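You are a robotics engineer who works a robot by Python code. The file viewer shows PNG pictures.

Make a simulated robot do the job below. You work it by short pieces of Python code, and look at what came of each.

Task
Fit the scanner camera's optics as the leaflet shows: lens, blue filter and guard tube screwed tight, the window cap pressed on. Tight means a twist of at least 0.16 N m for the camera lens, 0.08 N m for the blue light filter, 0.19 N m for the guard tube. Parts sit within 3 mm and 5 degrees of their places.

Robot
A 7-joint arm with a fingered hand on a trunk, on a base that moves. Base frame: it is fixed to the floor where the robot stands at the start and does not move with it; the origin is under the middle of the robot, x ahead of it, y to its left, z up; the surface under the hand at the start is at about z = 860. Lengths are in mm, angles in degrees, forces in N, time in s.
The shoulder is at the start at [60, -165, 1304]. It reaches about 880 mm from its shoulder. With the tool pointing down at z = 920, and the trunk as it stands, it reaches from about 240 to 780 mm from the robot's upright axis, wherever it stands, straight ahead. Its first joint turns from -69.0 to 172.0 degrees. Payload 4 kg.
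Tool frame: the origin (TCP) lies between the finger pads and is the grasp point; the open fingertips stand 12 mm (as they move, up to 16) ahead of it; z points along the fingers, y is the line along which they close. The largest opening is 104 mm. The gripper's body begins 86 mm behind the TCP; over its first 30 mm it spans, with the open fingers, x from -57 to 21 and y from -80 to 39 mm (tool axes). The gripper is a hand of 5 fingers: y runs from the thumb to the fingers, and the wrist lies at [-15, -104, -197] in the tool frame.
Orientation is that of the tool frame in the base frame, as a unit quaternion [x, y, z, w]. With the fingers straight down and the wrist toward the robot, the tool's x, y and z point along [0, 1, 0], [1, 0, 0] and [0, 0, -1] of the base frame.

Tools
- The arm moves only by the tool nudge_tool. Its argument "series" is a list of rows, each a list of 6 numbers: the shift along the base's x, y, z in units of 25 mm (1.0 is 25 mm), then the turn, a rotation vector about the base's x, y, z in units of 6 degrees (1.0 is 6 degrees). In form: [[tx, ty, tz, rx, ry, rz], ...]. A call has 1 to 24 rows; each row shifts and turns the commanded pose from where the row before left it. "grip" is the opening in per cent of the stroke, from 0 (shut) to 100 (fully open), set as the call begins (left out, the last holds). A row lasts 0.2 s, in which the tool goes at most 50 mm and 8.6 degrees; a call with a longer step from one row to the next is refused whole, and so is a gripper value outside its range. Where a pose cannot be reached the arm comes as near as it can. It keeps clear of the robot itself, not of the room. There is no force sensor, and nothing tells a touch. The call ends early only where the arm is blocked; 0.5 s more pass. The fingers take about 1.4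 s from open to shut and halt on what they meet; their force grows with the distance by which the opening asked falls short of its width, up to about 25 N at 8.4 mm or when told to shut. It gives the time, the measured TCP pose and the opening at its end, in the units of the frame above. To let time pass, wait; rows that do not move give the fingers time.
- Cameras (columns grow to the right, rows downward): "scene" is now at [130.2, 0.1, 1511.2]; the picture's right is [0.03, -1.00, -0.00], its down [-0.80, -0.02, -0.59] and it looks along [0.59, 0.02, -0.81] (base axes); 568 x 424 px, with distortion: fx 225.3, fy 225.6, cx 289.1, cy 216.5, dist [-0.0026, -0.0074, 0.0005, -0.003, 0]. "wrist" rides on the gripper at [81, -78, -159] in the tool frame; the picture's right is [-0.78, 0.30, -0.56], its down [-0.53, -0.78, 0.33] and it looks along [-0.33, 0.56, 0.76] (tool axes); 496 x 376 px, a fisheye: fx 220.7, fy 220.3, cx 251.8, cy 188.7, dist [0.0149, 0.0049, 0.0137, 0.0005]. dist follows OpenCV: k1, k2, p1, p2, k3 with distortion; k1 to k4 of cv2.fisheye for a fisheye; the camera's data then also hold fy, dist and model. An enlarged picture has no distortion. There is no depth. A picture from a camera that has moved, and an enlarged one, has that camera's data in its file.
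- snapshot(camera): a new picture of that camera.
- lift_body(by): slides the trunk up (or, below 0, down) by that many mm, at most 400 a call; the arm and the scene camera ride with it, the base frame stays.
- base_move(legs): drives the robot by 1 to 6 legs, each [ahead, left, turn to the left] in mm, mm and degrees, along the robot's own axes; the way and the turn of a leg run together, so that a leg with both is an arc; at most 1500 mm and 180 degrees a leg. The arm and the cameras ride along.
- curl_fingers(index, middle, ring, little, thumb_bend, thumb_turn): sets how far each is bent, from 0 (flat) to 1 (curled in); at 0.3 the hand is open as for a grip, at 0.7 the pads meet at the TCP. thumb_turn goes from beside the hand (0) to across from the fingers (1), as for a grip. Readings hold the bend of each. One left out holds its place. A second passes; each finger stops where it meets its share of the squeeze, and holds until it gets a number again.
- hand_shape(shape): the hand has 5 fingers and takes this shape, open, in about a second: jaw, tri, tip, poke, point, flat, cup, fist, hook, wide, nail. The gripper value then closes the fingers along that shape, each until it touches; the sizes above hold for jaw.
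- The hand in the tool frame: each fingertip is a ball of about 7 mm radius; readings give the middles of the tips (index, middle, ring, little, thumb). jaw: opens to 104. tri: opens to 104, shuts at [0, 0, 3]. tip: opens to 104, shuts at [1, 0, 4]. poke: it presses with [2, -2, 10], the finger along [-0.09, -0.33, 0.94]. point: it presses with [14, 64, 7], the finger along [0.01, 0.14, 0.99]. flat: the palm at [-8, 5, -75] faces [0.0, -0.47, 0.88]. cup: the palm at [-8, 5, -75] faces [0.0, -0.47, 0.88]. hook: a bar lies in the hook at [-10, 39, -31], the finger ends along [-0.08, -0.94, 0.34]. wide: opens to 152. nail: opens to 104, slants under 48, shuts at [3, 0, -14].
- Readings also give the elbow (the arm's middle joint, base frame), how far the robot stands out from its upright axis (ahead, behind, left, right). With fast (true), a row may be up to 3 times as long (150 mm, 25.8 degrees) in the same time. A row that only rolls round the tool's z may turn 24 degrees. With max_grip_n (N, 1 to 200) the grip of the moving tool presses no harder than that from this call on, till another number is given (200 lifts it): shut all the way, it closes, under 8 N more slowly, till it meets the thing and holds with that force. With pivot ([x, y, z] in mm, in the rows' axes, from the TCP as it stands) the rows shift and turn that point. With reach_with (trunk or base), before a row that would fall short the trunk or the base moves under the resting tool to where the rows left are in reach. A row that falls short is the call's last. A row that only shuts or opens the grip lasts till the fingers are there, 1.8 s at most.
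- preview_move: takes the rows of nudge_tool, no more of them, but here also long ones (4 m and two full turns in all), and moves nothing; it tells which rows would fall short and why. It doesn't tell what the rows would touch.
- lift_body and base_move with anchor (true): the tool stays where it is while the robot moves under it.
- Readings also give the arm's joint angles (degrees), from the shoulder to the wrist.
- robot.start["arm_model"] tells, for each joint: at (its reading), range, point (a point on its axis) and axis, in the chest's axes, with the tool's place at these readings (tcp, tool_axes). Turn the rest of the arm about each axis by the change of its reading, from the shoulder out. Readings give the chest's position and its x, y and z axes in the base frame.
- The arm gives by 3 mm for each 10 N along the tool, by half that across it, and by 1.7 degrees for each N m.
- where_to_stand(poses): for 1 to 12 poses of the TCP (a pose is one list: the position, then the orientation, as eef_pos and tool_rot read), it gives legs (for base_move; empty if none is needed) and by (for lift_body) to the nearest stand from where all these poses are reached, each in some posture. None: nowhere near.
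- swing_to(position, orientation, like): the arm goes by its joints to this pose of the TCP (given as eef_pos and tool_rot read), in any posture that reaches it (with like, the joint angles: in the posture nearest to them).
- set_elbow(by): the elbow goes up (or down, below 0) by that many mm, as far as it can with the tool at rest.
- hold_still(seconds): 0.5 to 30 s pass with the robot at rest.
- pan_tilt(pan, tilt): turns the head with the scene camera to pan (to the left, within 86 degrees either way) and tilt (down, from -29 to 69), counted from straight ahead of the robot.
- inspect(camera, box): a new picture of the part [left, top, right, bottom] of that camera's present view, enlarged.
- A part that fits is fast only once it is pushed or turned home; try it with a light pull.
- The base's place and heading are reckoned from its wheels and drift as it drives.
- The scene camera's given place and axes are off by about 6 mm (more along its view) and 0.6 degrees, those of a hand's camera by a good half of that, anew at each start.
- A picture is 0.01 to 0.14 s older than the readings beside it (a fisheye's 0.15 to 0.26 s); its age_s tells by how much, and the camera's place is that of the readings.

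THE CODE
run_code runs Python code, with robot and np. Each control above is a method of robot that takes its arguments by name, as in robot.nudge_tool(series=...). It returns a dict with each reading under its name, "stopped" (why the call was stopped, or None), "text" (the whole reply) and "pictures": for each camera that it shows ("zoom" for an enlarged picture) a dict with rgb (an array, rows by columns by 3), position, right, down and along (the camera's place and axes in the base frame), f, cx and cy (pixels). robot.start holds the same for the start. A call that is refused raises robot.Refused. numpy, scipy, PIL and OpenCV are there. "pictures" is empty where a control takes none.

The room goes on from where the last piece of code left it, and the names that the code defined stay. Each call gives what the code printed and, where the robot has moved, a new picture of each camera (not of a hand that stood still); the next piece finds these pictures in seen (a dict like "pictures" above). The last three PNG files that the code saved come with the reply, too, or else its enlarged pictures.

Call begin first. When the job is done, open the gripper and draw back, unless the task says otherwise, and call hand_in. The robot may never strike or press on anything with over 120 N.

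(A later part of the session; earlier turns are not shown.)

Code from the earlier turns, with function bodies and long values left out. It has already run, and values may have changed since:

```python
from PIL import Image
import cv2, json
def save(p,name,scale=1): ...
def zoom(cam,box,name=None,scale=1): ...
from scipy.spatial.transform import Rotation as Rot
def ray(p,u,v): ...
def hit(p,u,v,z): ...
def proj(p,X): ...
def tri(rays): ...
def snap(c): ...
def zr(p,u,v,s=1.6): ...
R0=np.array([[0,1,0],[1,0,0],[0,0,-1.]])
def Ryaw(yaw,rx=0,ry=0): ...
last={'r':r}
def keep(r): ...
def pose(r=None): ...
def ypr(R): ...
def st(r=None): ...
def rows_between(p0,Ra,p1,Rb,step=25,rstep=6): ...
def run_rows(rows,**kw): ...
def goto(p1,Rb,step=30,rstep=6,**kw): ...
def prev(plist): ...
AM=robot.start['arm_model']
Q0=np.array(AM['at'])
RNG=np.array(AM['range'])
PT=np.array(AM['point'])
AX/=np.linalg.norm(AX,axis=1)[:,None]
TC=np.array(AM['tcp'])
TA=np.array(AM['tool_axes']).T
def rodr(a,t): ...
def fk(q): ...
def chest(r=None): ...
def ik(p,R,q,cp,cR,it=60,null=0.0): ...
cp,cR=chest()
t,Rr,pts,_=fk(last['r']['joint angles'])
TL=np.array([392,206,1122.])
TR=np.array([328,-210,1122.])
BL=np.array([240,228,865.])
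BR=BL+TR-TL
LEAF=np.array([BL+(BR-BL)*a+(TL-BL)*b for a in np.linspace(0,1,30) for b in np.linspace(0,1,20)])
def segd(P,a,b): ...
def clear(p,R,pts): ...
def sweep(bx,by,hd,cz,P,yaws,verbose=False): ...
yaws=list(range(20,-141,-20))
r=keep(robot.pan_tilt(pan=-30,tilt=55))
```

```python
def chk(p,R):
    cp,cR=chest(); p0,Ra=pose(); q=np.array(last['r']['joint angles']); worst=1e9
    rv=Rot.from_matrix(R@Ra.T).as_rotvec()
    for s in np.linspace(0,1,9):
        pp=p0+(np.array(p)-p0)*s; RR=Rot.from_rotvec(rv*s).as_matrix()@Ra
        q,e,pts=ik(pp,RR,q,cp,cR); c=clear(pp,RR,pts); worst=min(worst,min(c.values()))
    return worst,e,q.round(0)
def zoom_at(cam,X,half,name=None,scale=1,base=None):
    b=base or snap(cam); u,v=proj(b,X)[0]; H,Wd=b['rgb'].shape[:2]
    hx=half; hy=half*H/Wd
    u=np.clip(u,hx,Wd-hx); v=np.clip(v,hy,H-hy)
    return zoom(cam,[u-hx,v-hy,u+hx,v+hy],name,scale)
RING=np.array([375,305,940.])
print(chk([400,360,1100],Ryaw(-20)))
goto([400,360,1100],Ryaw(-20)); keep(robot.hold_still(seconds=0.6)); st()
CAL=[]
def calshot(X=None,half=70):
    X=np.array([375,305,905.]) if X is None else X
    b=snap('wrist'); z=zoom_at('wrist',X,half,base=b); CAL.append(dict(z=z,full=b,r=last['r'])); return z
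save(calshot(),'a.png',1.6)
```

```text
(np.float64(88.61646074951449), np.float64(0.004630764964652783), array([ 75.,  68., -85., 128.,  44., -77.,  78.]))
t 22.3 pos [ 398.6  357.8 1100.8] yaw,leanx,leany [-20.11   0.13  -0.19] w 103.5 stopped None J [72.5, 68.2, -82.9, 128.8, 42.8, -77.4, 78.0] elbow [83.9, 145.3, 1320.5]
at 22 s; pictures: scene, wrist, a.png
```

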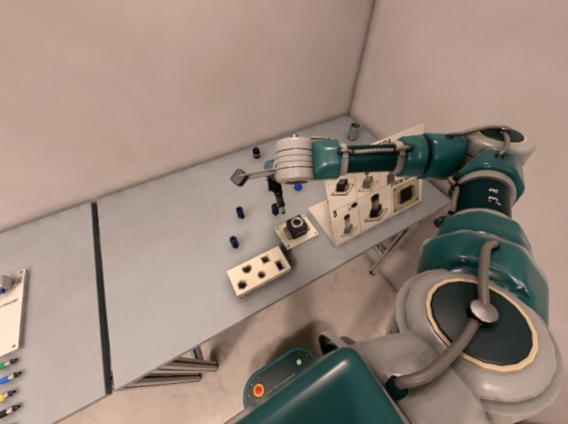

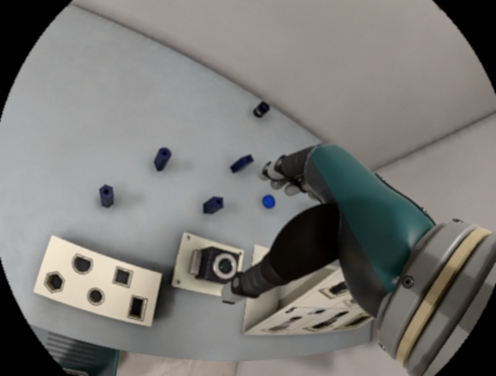

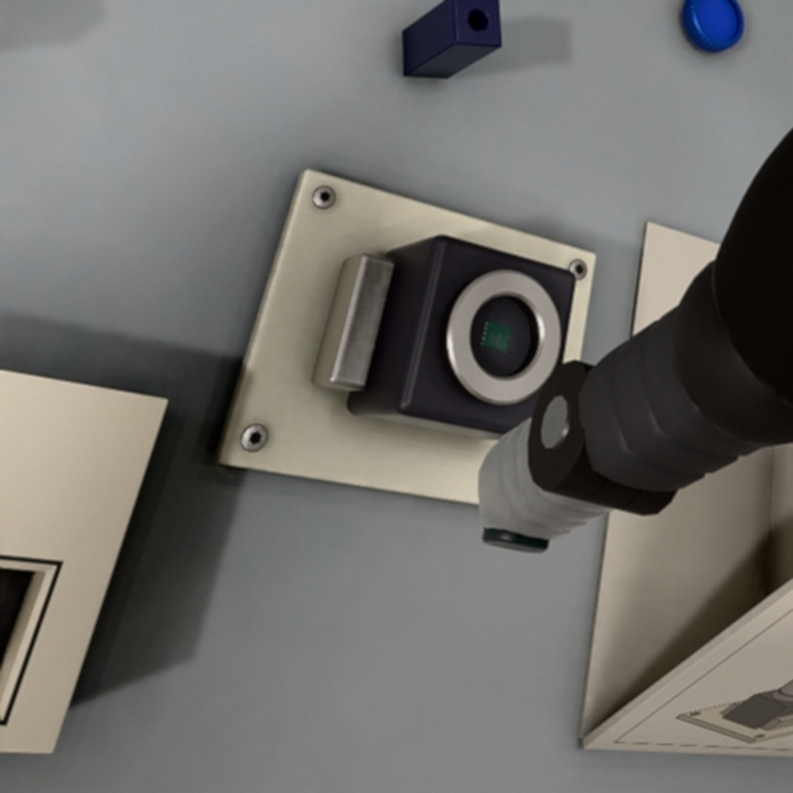

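```python
views=[([360,330,1040],Ryaw(-20)),([345,325,1030],Ryaw(-60)),([335,340,1040],Ryaw(-100)),([330,340,1140],Ryaw(-80)),([330,300,1150],Ryaw(-40,0,0)),([345,310,1100],Ryaw(0,0,0)),([360,330,1020],Ryaw(5,0,0)),([330,340,1060],Ryaw(-45,0,-15))]
for p,R in views:
    c=chk(p,R); print(c)
    if c[0]<25 or c[1]>1: print('skip'); continue
    goto(p,R); keep(robot.hold_still(seconds=0.6)); st(); calshot()
def sheet(ims,name,cols=3,scale=1):
    h=max(i.shape[0] for i in ims);w=max(i.shape[1] for i in ims); rows=-(-len(ims)//cols)
    o=np.zeros((h*rows,w*cols,3),np.uint8)
    for k,i in enumerate(ims): o[(k//cols)*h:(k//cols)*h+i.shape[0],(k%cols)*w:(k%cols)*w+i.shape[1]]=i
    save(o,name,scale)
sheet([c['z']['rgb'] for c in CAL],'a.png')
```

```text
(np.float64(51.6771464307311), np.float64(4.122605500053528e-05), array([ 64.,  75., -88., 130.,  33., -67.,  81.]))
t 24.5 pos [ 360.5  332.1 1038.7] yaw,leanx,leany [-20.11   0.06   0.32] w 103.5 stopped None J [64.9, 75.6, -86.9, 131.1, 33.7, -68.3, 80.8] elbow [38.1, 132.4, 1311.5]
(np.float64(22.531969565284015), np.float64(0.000817643201564014), array([  62.,   64.,  -85.,  129.,   36., -100.,  117.]))
skip
(np.float64(34.511199102515505), np.float64(0.0405302311436931), array([  77.,   52.,  -96.,  119.,   62., -115.,  159.]))
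t 28.3 pos [ 334.   340.6 1039.5] yaw,leanx,leany [-99.87  -0.23   0.02] w 103.5 stopped None J [76.4, 52.3, -95.2, 120.0, 62.4, -115.7, 159.6] elbow [170.1, 184.9, 1298.1]
(np.float64(52.83021740269861), np.float64(0.0417903703855415), array([  95.,   59.,  -98.,  131.,   67., -115.,  140.]))
t 30.2 pos [ 331.7  342.7 1141.5] yaw,leanx,leany [-80.24  -0.01   0.11] w 103.5 stopped None J [98.0, 57.6, -102.1, 131.3, 67.9, -113.5, 142.4] elbow [148.8, 166.1, 1379.4]
(np.float64(42.964936401219454), np.float64(0.00395774173062766), array([ 102.,   80., -105.,  138.,   52.,  -87.,   92.]))
t 32.8 pos [ 329.1  298.7 1150.4] yaw,leanx,leany [-39.79   0.36   0.04] w 103.5 stopped None J [103.0, 80.8, -106.4, 138.7, 51.2, -86.5, 92.1] elbow [14.8, 130.4, 1368.6]
(np.float64(24.35299293915911), np.float64(0.0034887192790892295), array([  98.,   88., -111.,  131.,   55.,  -52.,   48.]))
skip
(np.float64(22.26370724110182), np.float64(0.00359944210992863), array([  90.,   79., -118.,  125.,   39.,  -41.,   57.]))
skip
(np.float64(36.48024151705207), np.float64(0.0018053692383565067), array([  85.,   72., -118.,  142.,   15.,  -87.,  125.]))
t 34.6 pos [ 332.4  340.6 1056.9] yaw,leanx,leany [-44.98  14.26   0.01] w 103.5 stopped None J [82.5, 71.6, -116.5, 141.4, 14.2, -86.7, 125.0] elbow [66.3, 132.8, 1336.1]
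at 35 s; pictures: scene, wrist, a.png
```

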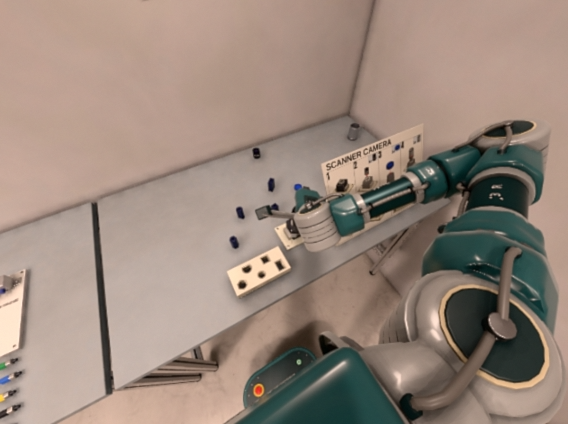

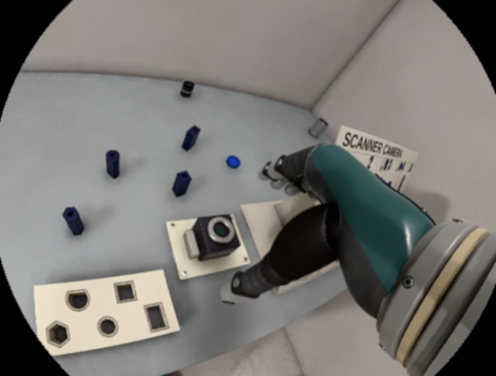

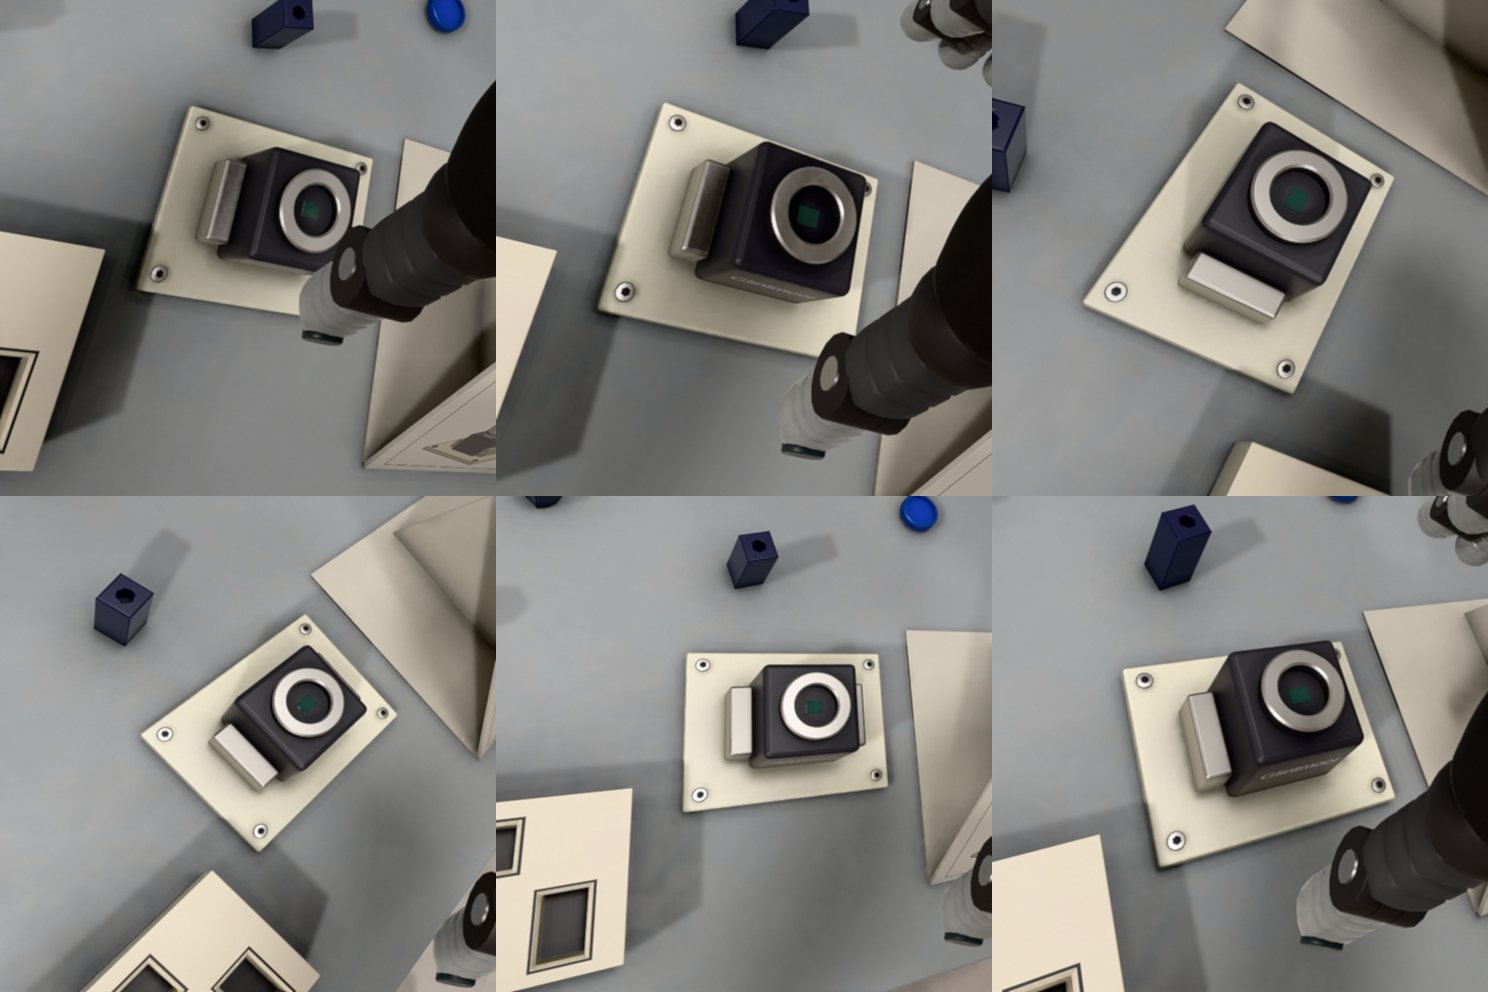

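```python
from scipy.optimize import least_squares
from scipy import ndimage as ndi
def darkc(img,u,v,rad=3.2):
    g=cv2.GaussianBlur(img.astype(np.float32).mean(2),(0,0),1.0)
    # go to darkest nearby
    u0,v0=int(round(u)),int(round(v)); w=g[v0-3:v0+4,u0-3:u0+4]; j,i=np.unravel_index(w.argmin(),w.shape); u,v=u0-3+i,v0-3+j
    g=img.astype(np.float32).mean(2); yy,xx=np.mgrid[0:g.shape[0],0:g.shape[1]]
    for _ in range(6):
        d=np.hypot(xx-u,yy-v); m=d<rad+1.5; thr=(g[m].min()+np.percentile(g[m],85))/2
        w=np.clip(thr-g,0,None)*m; u,v=(w*xx).sum()/w.sum(),(w*yy).sum()/w.sum()
    return u,v
G=[{'s1':(202,123),'s2':(361,168),'s3':(159,273)},
{'s1':(677,122),'s3':(625,291)},
{'s2':(1245,101),'s4':(1377,180),'s1':(1115,291),'s3':(1286,369)},
{'s2':(305,628),'s4':(382,713),'s1':(164,734),'s3':(260,831)},
{'s1':(702,664),'s2':(868,664),'s3':(699,794),'s4':(876,774)},
{'s1':(1144,680),'s3':(1176,840),'s4':(1378,785)}]
OBS=[]
for k,g in enumerate(G):
    for n,(u,v) in g.items():
        u-=496*(k%3);v-=496*(k//3); uv=darkc(CAL[k]['z']['rgb'],u,v); OBS.append((k,n,uv))
for n in ('s1','s2','s3','s4'): print(n,tri([ray(CAL[k]['z'],*uv) for k,m,uv in OBS if m==n]))
for c in CAL:
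    z=c['z'];p,R=pose(c['r']); C=np.array([z['right'],z['down'],z['along']]).T
    print(R.T@(z['position']-p),np.degrees(Rot.from_matrix(R.T@C).as_rotvec()),z['f'],z['cx'],z['cy'],c['full']['position']-z['position'], np.degrees(Rot.from_matrix(C.T@np.array([c['full'][a] for a in('right','down','along')]).T).as_rotvec()))
```

```text
s1 (array([425.15, 343.22, 876.5 ]), [0.611106621387859, 1.1597216426284167, 0.4960970269593767, 0.893907816545208, 0.578299629105067, 1.8515620607181094])
s2 (array([408.03, 232.15, 875.37]), [0.6664167032254152, 0.15810458815977566, 0.5948463578804719, 0.47941001075246026])
s3 (array([344.01, 355.91, 876.7 ]), [0.7010028903236365, 0.9773255497138427, 0.5632298972303115, 0.8596748165920289, 0.5053318446542667, 1.6962666770721315])
s4 (array([326.19, 244.45, 875.15]), [0.474736678985844, 0.734094849439731, 0.20778281249346073, 1.3525276128506973])
[  80.94  -77.59 -158.74] [-38.42  38.24 143.76] 642.0 395.8 -26.6 [0. 0. 0.] [ 0.  0. -0.]
[  81.77  -78.86 -160.57] [-38.57  38.61 143.6 ] 679.7 384.9 65.6 [0. 0. 0.] [ 0. -0.  0.]
[  81.48  -78.08 -160.75] [-38.49  38.44 143.76] 636.9 512.7 160.1 [0. 0. 0.] [ 0.  0. -0.]
[  81.23  -78.39 -158.83] [-38.63  38.49 143.61] 618.0 526.2 133.1 [0. 0. 0.] [ 0. -0.  0.]
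[  80.02  -78.64 -158.28] [-38.58  38.7  143.64] 599.1 536.0 103.1 [0. 0. 0.] [-0. -0.  0.]
[  79.04  -77.68 -159.06] [-38.78  38.57 143.57] 672.5 406.3 65.9 [0. 0. 0.] [-0.  0.  0.]
at 35 s; pictures: none, as the robot has not moved
```

```python
def camC(p): 
    C=np.array([p['right'],p['down'],p['along']],float).T; u,_,vt=np.linalg.svd(C); return u@vt
def corr(p,off):
    C=camC(p); q=dict(p); q['position']=np.array(p['position'])+C@off[:3]; C2=C@Rot.from_rotvec(np.radians(off[3:6])).as_matrix()
    q['right'],q['down'],q['along']=C2.T; return q
names=['s1','s2','s3','s4']
X0=np.array([tri([ray(CAL[k]['z'],*uv) for k,m,uv in OBS if m==n])[0] for n in names])
def res(x,prior=True):
    off=x[:6];X=x[6:18].reshape(4,3);o=[]
    for k,n,uv in OBS: o+=list(proj(corr(CAL[k]['z'],off),X[names.index(n)])[0]-uv)
    if prior: o+=list(off[:3]/3.5*.3)+list(off[3:]/.35*.3)
    return np.array(o)
s=least_squares(res,np.r_[np.zeros(6),X0.ravel()]); print(s.x[:6],s.x[6:].reshape(4,3)); e=res(s.x,False).reshape(-1,2); print(np.sqrt((e**2).mean()))
for (k,n,uv),ee in zip(OBS,e): print(k,n,ee)
print(np.sqrt(np.diag(np.linalg.inv(s.jac.T@s.jac)))*np.sqrt((e**2).mean()))
```

```text
[-4.4   3.87  4.98 -0.02  0.2   0.76] [[425.74 342.93 869.88]
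 [407.27 231.51 867.92]
 [344.8  356.6  869.95]
 [326.25 246.03 869.98]]
0.5916684937888872
0 s1 [ 0.78 -0.38]
0 s2 [ 0.78 -0.16]
0 s3 [ 0.92 -0.24]
1 s1 [0.65 0.47]
1 s3 [ 0.71 -0.03]
2 s2 [-0.3   0.37]
2 s4 [ 0.22 -0.17]
2 s1 [ 0.5  -0.33]
2 s3 [ 0.57 -0.56]
3 s2 [-0.02  0.05]
3 s4 [ 0.11 -0.12]
3 s1 [ 0.2  -0.41]
3 s3 [ 0.18 -0.33]
4 s1 [-0.4  -0.02]
4 s2 [-0.06  0.43]
4 s3 [-0.56  0.12]
4 s4 [0.08 0.  ]
5 s1 [-1.97  0.38]
5 s3 [-1.82  0.81]
5 s4 [-0.45  0.06]
[0.75 0.92 1.24 0.17 0.12 0.14 0.34 0.35 1.1  0.54 0.94 1.87 0.18 0.23 1.1  0.48 0.66 1.17]
at 35 s; pictures: none, as the robot has not moved
```

```python
OFFW=s.x[:6].copy(); SCR={n:s.x[6+3*i:9+3*i].copy() for i,n in enumerate(names)}
views=[([370,370,1050],Ryaw(-60,-18,0)),([420,380,1060],Ryaw(-70,0,15)),([400,345,1030],Ryaw(-30,0,12)),([385,340,1090],Ryaw(15,-5,0)),([400,420,1040],Ryaw(0,-25,0)),([360,350,1010],Ryaw(-40,0,0)),([355,335,1010],Ryaw(-80,0,0))]
for p,R in views:
    c=chk(p,R); print(c)
    if c[0]<25 or c[1]>1: print('skip'); continue
    goto(p,R); keep(robot.hold_still(seconds=0.6)); st(); calshot(half=75)
ims=[]
for c in CAL[6:]:
    im=c['z']['rgb'].copy()
    for n in names:
        u,v=proj(corr(c['z'],OFFW),SCR[n])[0]; cv2.circle(im,(int(round(u)),int(round(v))),14,(255,0,0),1)
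    ims.append(im)
sheet(ims,'a.png')
```

```text
(np.float64(41.5956838371298), np.float64(0.05050805365750056), array([  84.,   41., -113.,  122.,   41., -115.,  133.]))
t 36.9 pos [ 368.4  368.2 1050.9] yaw,leanx,leany [-59.96   0.2  -17.76] w 103.5 stopped None J [86.1, 41.5, -113.6, 124.5, 42.6, -115.7, 134.0] elbow [220.7, 222.3, 1328.5]
(np.float64(72.97420267101269), np.float64(0.000597647235949825), array([  87.,   40., -101.,  103.,   66., -106.,  120.]))
t 38.9 pos [ 417.7  379.9 1061.7] yaw,leanx,leany [-70.03 -14.57   0.2 ] w 103.5 stopped None J [91.1, 39.6, -107.6, 104.0, 68.4, -102.7, 123.1] elbow [234.1, 229.3, 1358.7]
(np.float64(76.81770383896017), np.float64(0.0019840104793957735), array([  91.,   58., -113.,  116.,   52.,  -73.,   89.]))
t 41.4 pos [ 400.9  345.2 1029.1] yaw,leanx,leany [-30.17 -11.83  -0.23] w 103.5 stopped None J [89.8, 58.1, -111.1, 116.6, 51.4, -75.2, 88.8] elbow [144.1, 166.4, 1352.2]
(np.float64(77.58645790119289), np.float64(0.009892286119488381), array([  98.,   77., -113.,  125.,   58.,  -48.,   36.]))
t 44.6 pos [ 385.   341.2 1091. ] yaw,leanx,leany [15.21  0.05 -4.65] w 103.5 stopped None J [95.6, 77.0, -109.7, 125.5, 57.7, -48.9, 36.1] elbow [40.9, 130.5, 1361.1]
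(np.float64(93.68875334164153), np.float64(0.0037859717694341734), array([  85.,   46., -112.,  126.,   30.,  -87.,   75.]))
t 46.7 pos [ 401.   419.7 1037.4] yaw,leanx,leany [  0.17  -0.04 -24.58] w 103.5 stopped None J [85.6, 45.9, -111.6, 126.6, 30.4, -87.8, 75.2] elbow [201.9, 202.4, 1325.6]
(np.float64(60.90803017625102), np.float64(0.0002965674709808082), array([  76.,   64., -105.,  129.,   31.,  -83.,  109.]))
t 49.5 pos [ 358.5  348.6 1012.8] yaw,leanx,leany [-40.31  -0.3    0.11] w 103.5 stopped None J [75.9, 64.1, -104.1, 129.4, 31.3, -84.0, 108.9] elbow [106.5, 151.1, 1309.9]
(np.float64(37.8383627094651), np.float64(0.0004194144334806921), array([  72.,   54.,  -97.,  120.,   47., -106.,  140.]))
t 51.8 pos [ 355.   337.  1008.3] yaw,leanx,leany [-79.67   0.12  -0.1 ] w 103.5 stopped None J [72.9, 54.0, -98.0, 120.5, 46.6, -106.0, 141.1] elbow [158.1, 176.2, 1288.9]
at 52 s; pictures: scene, wrist, a.png
```

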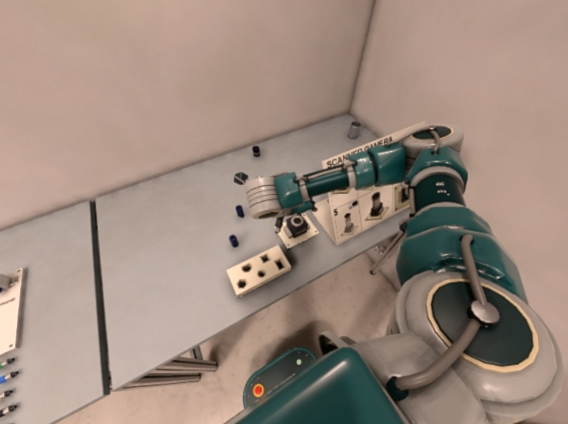

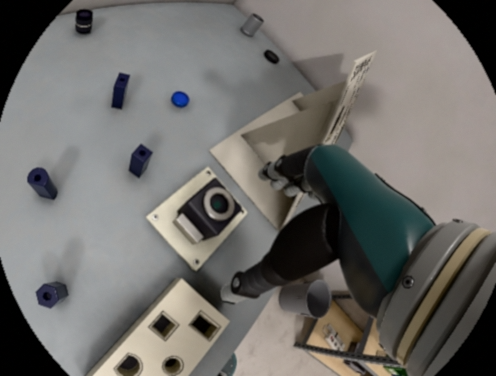

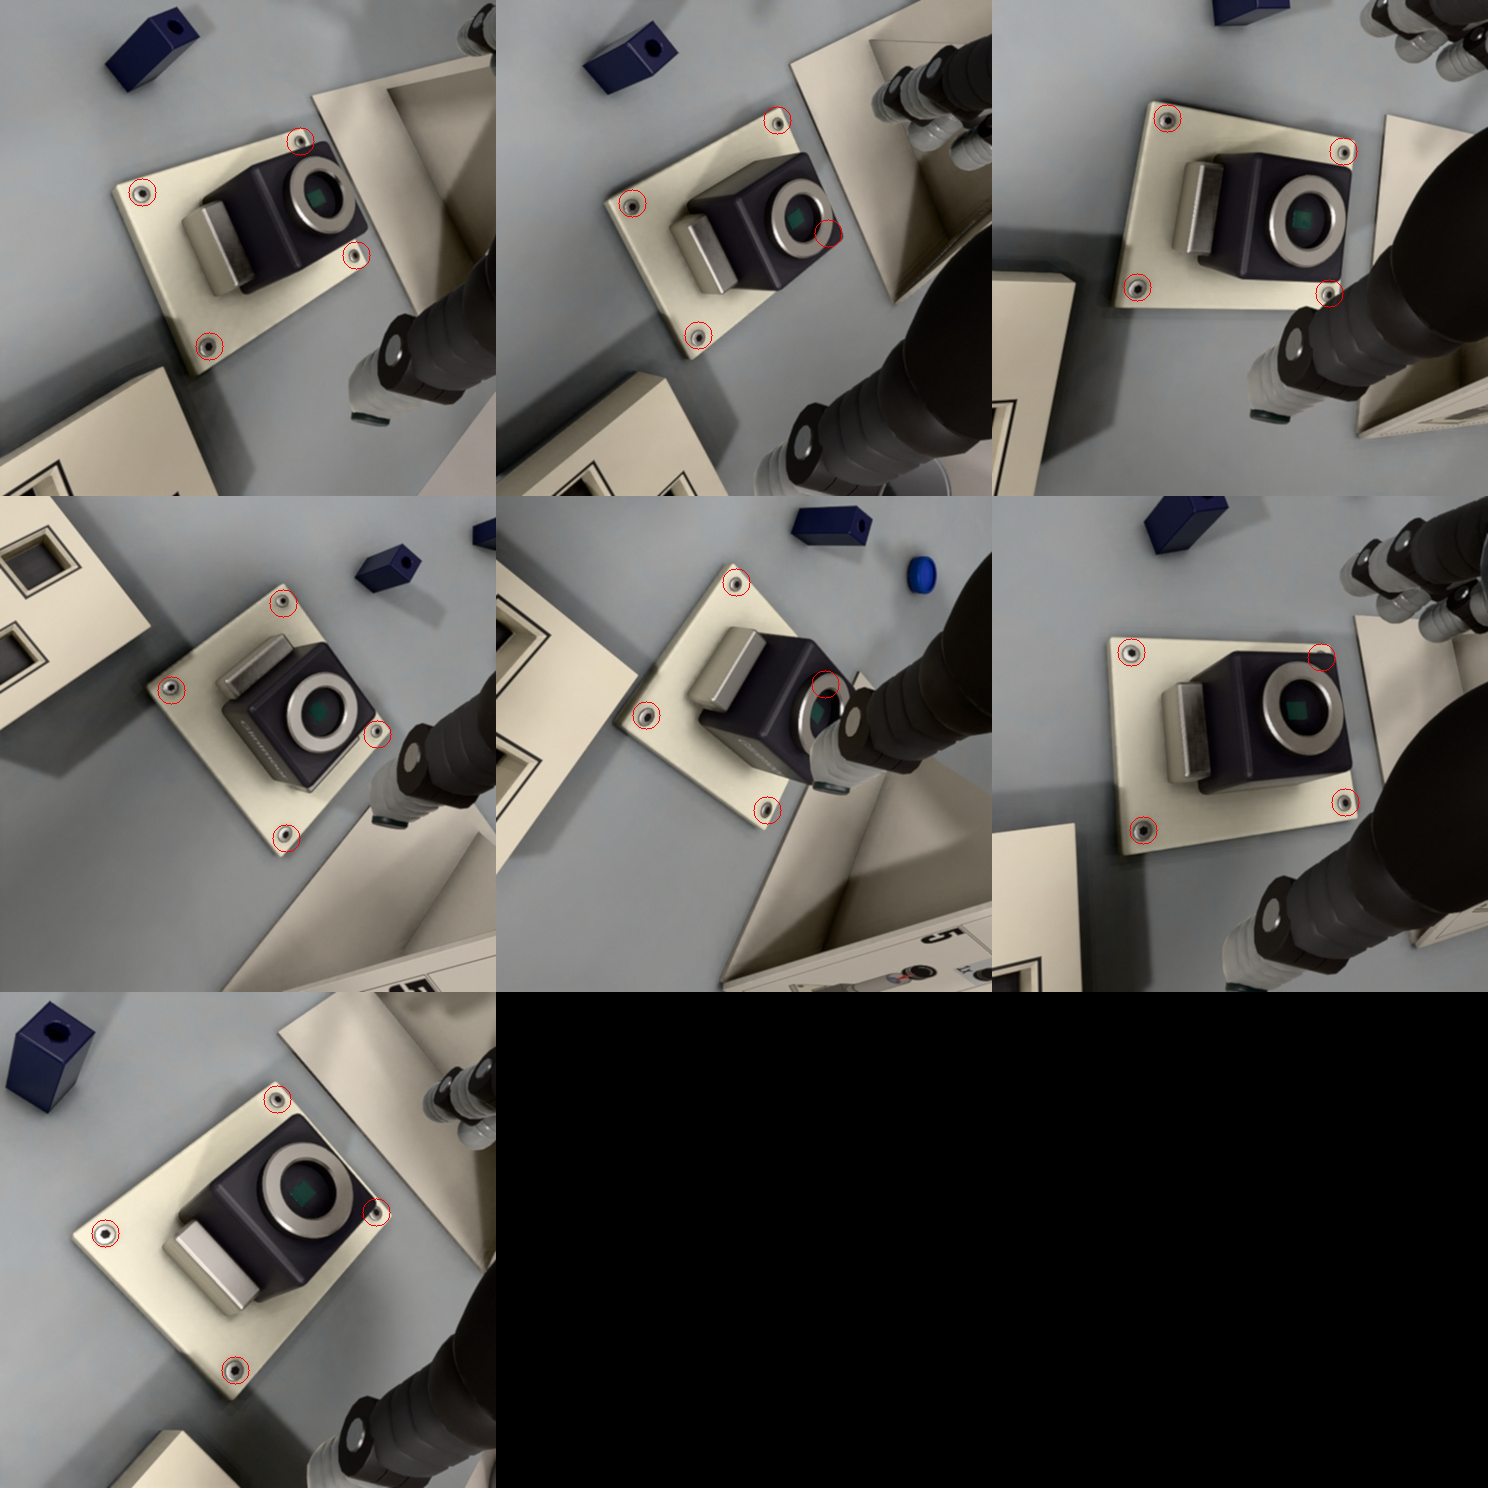

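```python
vis={6:'s1 s2 s3 s4',7:'s1 s2 s3',8:'s1 s2 s3 s4',9:'s1 s2 s3 s4',10:'s1 s3 s4',11:'s1 s3 s4',12:'s1 s2 s3'}
OBS=[o for o in OBS if o[0]<6]
for k,v in vis.items():
    for n in v.split():
        u0=proj(corr(CAL[k]['z'],OFFW),SCR[n])[0]; OBS.append((k,n,darkc(CAL[k]['z']['rgb'],*u0)))
NV=len(CAL)
def scr_from(x):
    cx,cy,cz,a,L,Wd=x; ca,sa=np.cos(np.radians(a)),np.sin(np.radians(a))
    return {n:np.array([cx+ca*i*Wd/2-sa*j*L/2,cy+sa*i*Wd/2+ca*j*L/2,cz]) for n,(i,j) in dict(s1=(1,1),s2=(1,-1),s3=(-1,1),s4=(-1,-1)).items()}
def res2(x,prior=True,sp=0.3):
    off=x[:6];X=scr_from(x[6:12]);d=x[12:].reshape(NV,6);o=[]
    cams=[corr(corr(CAL[k]['z'],d[k]),off) for k in range(NV)]
    for k,n,uv in OBS: o+=list((proj(cams[k],X[n])[0]-uv)/0.25)
    if prior: o+=list(off[:3]/3.5)+list(off[3:]/.35)+list((d[:,:3]/sp).ravel())+list((d[:,3:]/(sp/6)).ravel())
    return np.array(o)
for sp in (0.05,0.3):
    s=least_squares(res2,np.r_[OFFW,376,294,870,-9.5,112,82,np.zeros(NV*6)],kwargs=dict(sp=sp)); e=res2(s.x,False).reshape(-1,2)*.25
    print(sp,s.x[:6],s.x[6:12],np.sqrt((e**2).mean()),2*s.cost/len(OBS)/2); print(np.sqrt(np.diag(np.linalg.inv(s.jac.T@s.jac)))[:12])
print(s.x[12:].reshape(NV,6))
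```

```text
0.05 [-3.99  3.81  5.27  0.19 -0.01  0.26] [376.52 295.46 871.76  -8.97 111.21  81.49] 0.4411911036063048 5.823454022220079
[0.26 0.29 0.4  0.06 0.04 0.05 0.1  0.1  0.18 0.07 0.15 0.1 ]
0.3 [-3.82  1.77  2.88  0.    0.12  0.18] [376.55 294.87 871.92  -9.04 112.12  82.07] 0.09992836636240468 0.5725874382319852
[0.7  0.63 1.01 0.13 0.09 0.14 0.32 0.31 0.7  0.19 0.33 0.24]
[[ 0.02 -0.07 -0.03  0.02  0.   -0.  ]
 [ 0.14  0.15  0.18 -0.03  0.03 -0.01]
 [ 0.1   0.17  0.3  -0.02  0.03 -0.02]
 [ 0.01 -0.12  0.17  0.01  0.01  0.02]
 [-0.05 -0.25 -0.    0.05 -0.01  0.03]
 [-0.48 -0.06 -0.32  0.01 -0.1   0.01]
 [ 0.29 -0.19  0.02  0.04  0.03 -0.02]
 [ 0.08 -0.28  0.11  0.04  0.02  0.03]
 [-0.21 -0.03 -0.14  0.   -0.04  0.  ]
 [ 0.13  0.6   0.07 -0.09  0.01 -0.06]
 [-0.04 -0.29  0.02  0.04 -0.    0.04]
 [-0.09  0.17 -0.15 -0.03 -0.01 -0.  ]
 [ 0.07  0.22 -0.21 -0.04  0.01  0.01]]
at 52 s; pictures: none, as the robot has not moved
```

```python
OFFW=s.x[:6].copy(); PLATE=s.x[6:12].copy(); SCR=scr_from(PLATE); DV=s.x[12:].reshape(NV,6).copy()
CAMS=[corr(corr(CAL[k]['z'],DV[k]),OFFW) for k in range(NV)]
def circ(c,r,n=72,a0=0,a1=360,nrm=None):
    a=np.radians(np.linspace(a0,a1,n,endpoint=(a1-a0<360))); P=r*np.stack([np.cos(a),np.sin(a),0*a],1)
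    if nrm is not None:
        nrm=np.array(nrm,float);nrm/=np.linalg.norm(nrm); ax=np.cross([0,0,1.],nrm); P=P@Rot.from_rotvec(ax/(np.linalg.norm(ax)+1e-12)*np.arccos(np.clip(nrm[2],-1,1))).as_matrix().T
    return np.array(c,float)+P
def edges(cam,c,r,pol,w=5,n=72,chan=None,a0=0,a1=360,minstr=4,nrm=None):
    img=cam['rgb'].astype(np.float32); g=img.mean(2) if chan is None else img@np.array(chan,np.float32)
    g=cv2.GaussianBlur(g,(0,0),0.7)
    uv=proj(cam,circ(c,r,n,a0,a1,nrm)); t=proj(cam,circ(c,r,n,a0+.5,a1+.5,nrm))-uv; nn=np.stack([t[:,1],-t[:,0]],1); nn/=np.linalg.norm(nn,axis=1)[:,None]
    cc=proj(cam,c)[0]; nn*=np.sign(((uv-cc)*nn).sum(1))[:,None]
    ss=np.arange(-w,w+.01,.25); out=[]
    for p,d in zip(uv,nn):
        q=p+ss[:,None]*d
        if q.min()<1 or q[:,0].max()>g.shape[1]-2 or q[:,1].max()>g.shape[0]-2: continue
        pr=ndi.map_coordinates(g,[q[:,1],q[:,0]],order=1); gr=np.gradient(ndi.gaussian_filter1d(pr,2),.25); gr=gr*pol if pol else np.abs(gr)
        i=gr.argmax()
        if 0<i<len(ss)-1 and gr[i]>minstr: out.append(q[i])
    return np.array(out).reshape(-1,2)
def rays_of(cam,uv):
    d=np.stack([(uv[:,0]-cam['cx'])/cam['f'],(uv[:,1]-cam['cy'])/cam['f'],np.ones(len(uv))],1)@np.array([cam['right'],cam['down'],cam['along']]); return d
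def fitcirc(cams,c,r,pol,w=(6,3,2),fixr=False,fixz=False,**kw):
    x=np.r_[c,r].astype(float); x0=x.copy()
    for ww in w:
        E=[edges(cm,x[:3],x[3],pol,ww,**kw) for cm in cams]; D=[rays_of(cm,e) for cm,e in zip(cams,E)]
        def f(x):
            o=[]
            for cm,d in zip(cams,D):
                P=cm['position']+d*((x[2]-cm['position'][2])/d[:,2])[:,None]; o+=list(np.hypot(P[:,0]-x[0],P[:,1]-x[1])-x[3])
            if fixr:o.append(100*(x[3]-x0[3]))
            if fixz:o.append(100*(x[2]-x0[2]))
            return np.array(o)
        s=least_squares(f,x,loss='soft_l1',f_scale=0.15); x=s.x
    return x,float(np.median(np.abs(s.fun))),sum(map(len,E))
def overlay(cam,items,scale=2):
    im=np.array(Image.fromarray(cam['rgb']).resize((cam['rgb'].shape[1]*scale,cam['rgb'].shape[0]*scale),Image.LANCZOS))
    cols=[(255,0,0),(0,255,0),(255,255,0),(0,255,255),(255,0,255),(255,128,0)]
    for k,P in enumerate(items):
        for u,v in proj(cam,P):
            if np.isfinite(u+v) and abs(u)+abs(v)<1e5: cv2.circle(im,(int(round((u+.5)*scale-.5)),int(round((v+.5)*scale-.5))),1,cols[k%6],-1)
    return im
print(tri([ray(CAMS[2],1299-992,196),ray(CAMS[4],816-496,706-496),ray(CAMS[1],814-496,215),ray(CAMS[7],807-496,217)]))
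good=[CAMS[k] for k in (1,2,3,4,5,6,7,8,9,11,12)]
c0=tri([ray(CAMS[2],1299-992,196),ray(CAMS[4],816-496,706-496),ray(CAMS[1],814-496,215),ray(CAMS[7],807-496,217)])[0]
fi=fitcirc(good,c0,12.7,+1); print('inner',fi)
fo=fitcirc(good,c0,20,-1); print('outer',fo)
sheet([overlay(CAMS[k],[circ(fi[0][:3],fi[0][3]),circ(fo[0][:3],fo[0][3])])[150:650,350:850] for k in (2,4,7,12)],'a.png',2)
zs=zoom_at('scene',[376,295,900],48,'b.png',1.6)
```

```text
(array([376.2 , 295.47, 929.92]), [1.2999213693682778, 0.8613032041506161, 0.6500421198507962, 1.7852318060153174])
inner (array([376.59, 295.12, 928.39,  13.05]), 0.15258947366974063, 792)
outer (array([376.57, 295.04, 928.47,  21.03]), 0.13451049691817119, 787)
at 52 s; pictures: a.png, b.png
```

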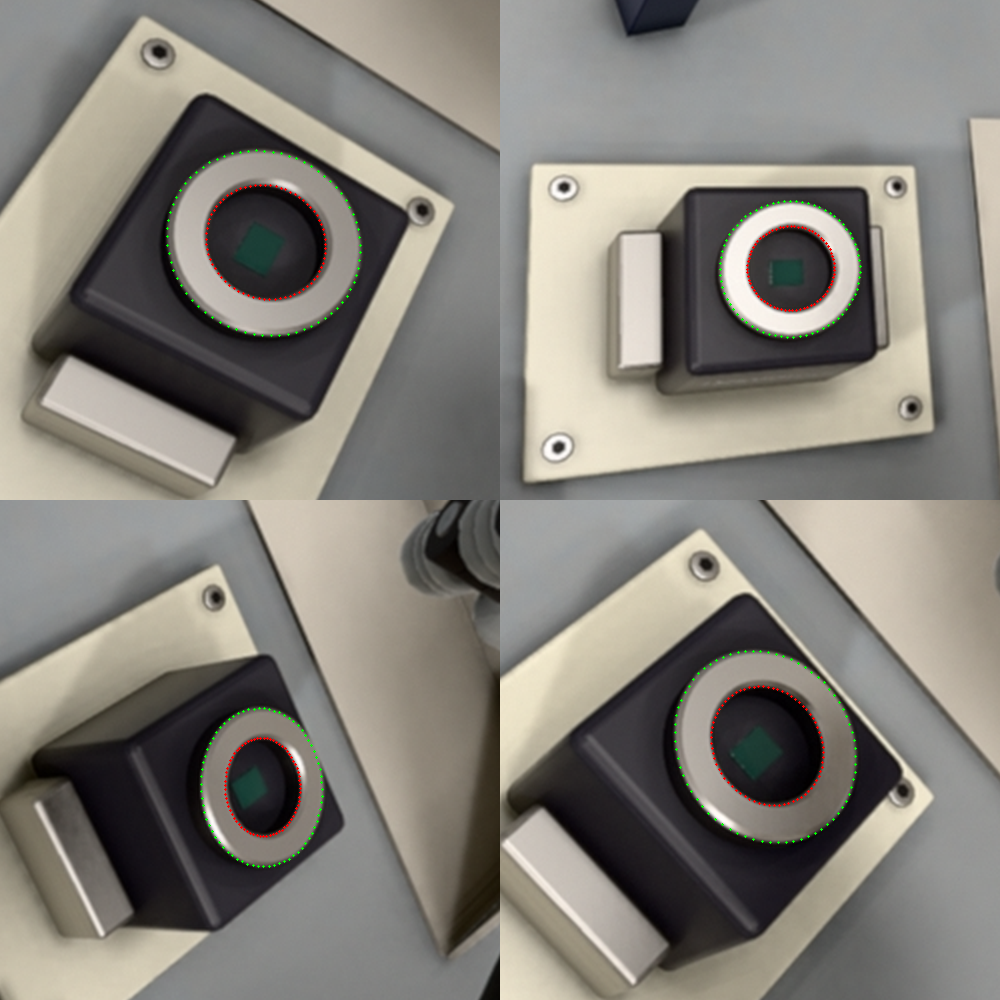

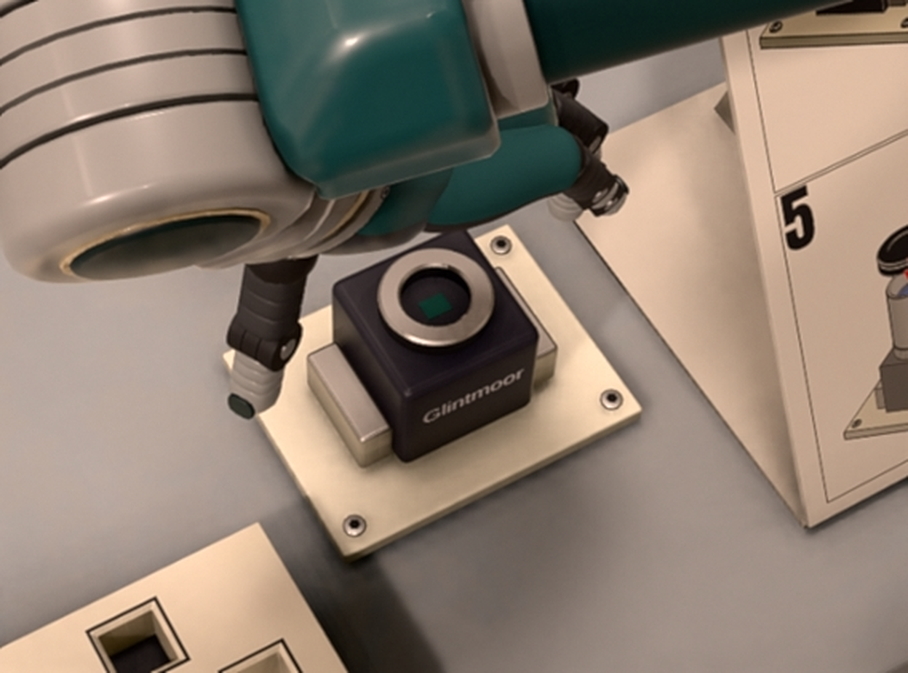

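```python
RING=np.array([376.6,295.1,928.5])
def wshot(X,half=42,name=None,scale=1.6):
    b=corr(snap('wrist'),OFFW); z=corr(zoom_at('wrist',X,half,base=b),OFFW); z['r']=last['r']
    if name: save(z,name,scale)
    return z
goto([380,345,1100],Ryaw(-70))
p,R=[500,300,1130],Ryaw(-50); print(chk(p,R)); goto(p,R); keep(robot.hold_still(seconds=0.6)); st()
FV=[wshot([542,155,870])]; LV=[wshot([800,190,885])]; FULL=[corr(snap('wrist'),OFFW)]
p,R=[590,330,1080],Ryaw(-45,0,-10); print(chk(p,R)); goto(p,R); keep(robot.hold_still(seconds=0.6)); st()
FV.append(wshot([542,155,870])); LV.append(wshot([800,190,885])); FULL.append(corr(snap('wrist'),OFFW))
sheet([z['rgb'] for z in FV+LV],'a.png',2)
SC=[]
for pan,tilt in [(-30,55),(-60,55),(0,55),(-30,35),(-35,68),(-10,40)]:
    keep(robot.pan_tilt(pan=pan,tilt=tilt)); keep(robot.hold_still(seconds=0.5)); SC.append(zoom_at('scene',[376,295,890],48))
sheet([z['rgb'] for z in SC],'b.png',3)
keep(robot.pan_tilt(pan=-30,tilt=55));
```

```text
(np.float64(38.93388050212832), np.float64(0.0004813536300449805), array([ 88.,  54., -92., 103.,  51., -88.,  93.]))
t 55.1 pos [ 501.   301.8 1129.8] yaw,leanx,leany [-50.23   0.16  -0.43] w 103.5 stopped None J [89.9, 53.7, -92.7, 103.5, 51.7, -89.1, 93.2] elbow [170.5, 175.0, 1343.7]
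(np.float64(100.31712693525039), np.float64(0.00010902262847907784), array([ 83.,  44., -95.,  90.,  40., -74.,  97.]))
t 57.0 pos [ 588.7  327.3 1080.5] yaw,leanx,leany [-44.65   9.96   0.45] w 103.5 stopped None J [82.3, 44.4, -94.1, 90.5, 39.2, -73.3, 96.8] elbow [211.2, 211.4, 1312.3]
at 69 s; pictures: scene, wrist, a.png, b.png
```

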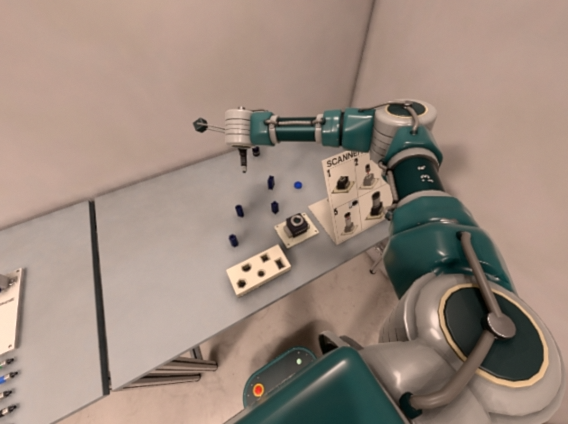

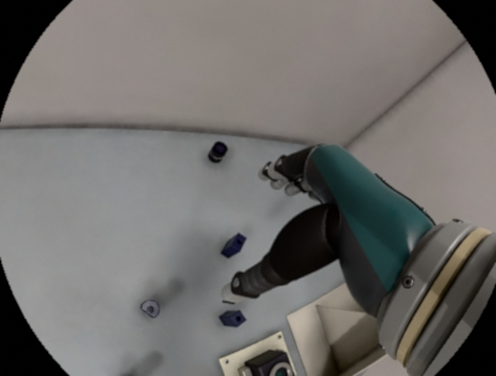

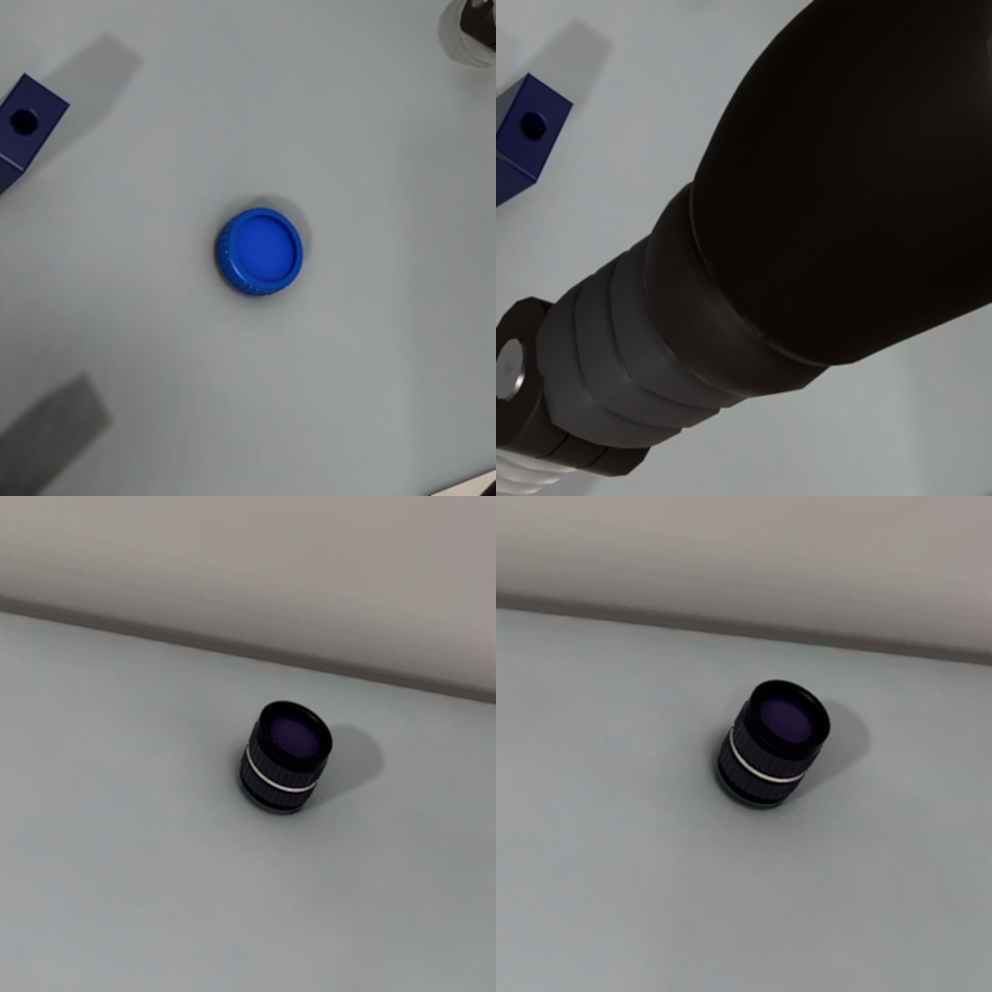

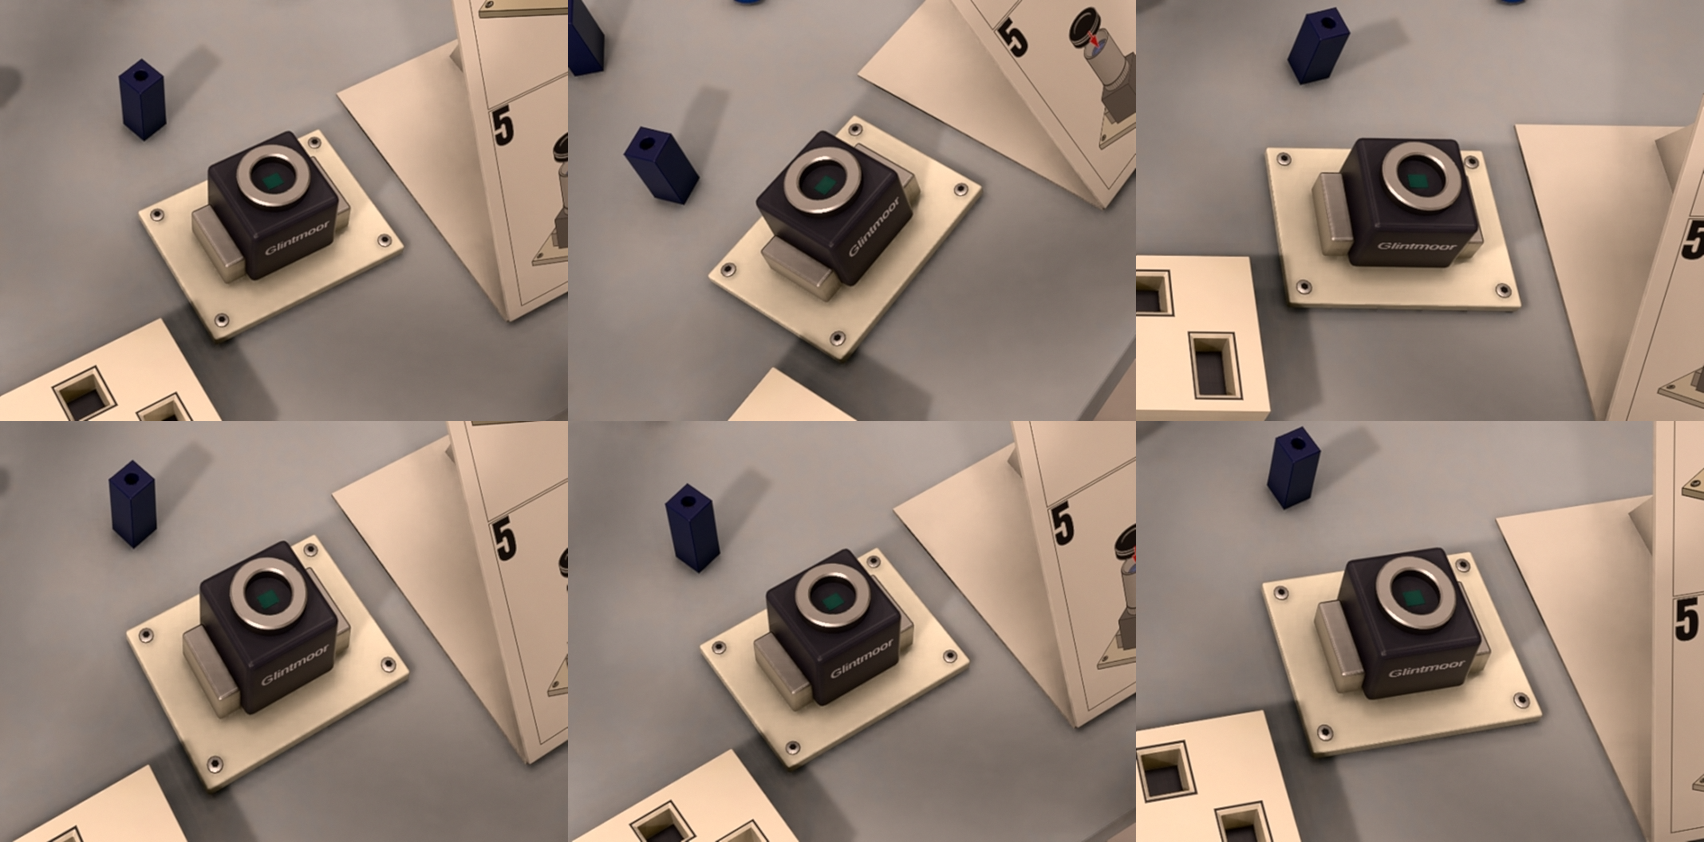

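```python
GS=[dict(s1=(157,214),s2=(314,142),s3=(221,320),s4=(384,240)),dict(s1=(728,269),s2=(855,129),s3=(837,338),s4=(960,189)),dict(s1=(1283,159),s2=(1472,161),s3=(1303,287),s4=(1503,290)),
dict(s1=(146,635),s2=(310,549),s3=(215,764),s4=(388,664)),dict(s1=(719,647),s2=(873,561),s3=(792,747),s4=(949,656)),dict(s1=(1281,592),s2=(1462,565),s3=(1324,732),s4=(1521,699))]
OS=[(k,n,darkc(SC[k]['rgb'],u-568*(k%3),v-421*(k//3))) for k,g in enumerate(GS) for n,(u,v) in g.items()]
def res3(x):
    return np.r_[np.concatenate([(proj(corr(SC[k],x),SCR[n])[0]-uv)/0.5 for k,n,uv in OS]),x[:3]/6,x[3:]/.6]
s3=least_squares(res3,np.zeros(6)); OFFS=s3.x.copy(); print(OFFS,np.sqrt((s3.fun[:-6]**2).mean())*.5,np.sqrt(np.diag(np.linalg.inv(s3.jac.T@s3.jac))))
def sshot(X,half=48,name=None,scale=1.6):
    b=corr(snap('scene'),OFFS); z=corr(zoom_at('scene',X,half,base=b),OFFS); z['r']=last['r']
    if name: save(z,name,scale)
    return z
print('lens top',tri([ray(LV[0],296,731-496),ray(LV[1],788-496,715-496)]))
sl=sshot([800,190,885],name='a.png'); sf=sshot([560,230,880],name='b.png')
print('wall',[hit(LV[1],*uv,864) for uv in [(0,122),(495,180)]])
print('filter',[hit(FV[0],264,249,z) for z in (865,870,875,880)])
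```

```text
[ 3.3  -0.9  -4.63  0.02  0.4   0.21] 0.7919702221188927 [0.94 1.   0.26 0.07 0.06 0.02]
lens top (array([798.23, 189.04, 912.97]), [0.9133979041168727, 0.9133979041171533])
wall [array([887.51, 260.19, 864.  ]), array([848.85,  24.41, 864.  ])]
filter [array([538.14, 149.28, 865.  ]), array([537.85, 152.43, 870.  ]), array([537.56, 155.57, 875.  ]), array([537.27, 158.72, 880.  ])]
at 69 s; pictures: a.png, b.png
```

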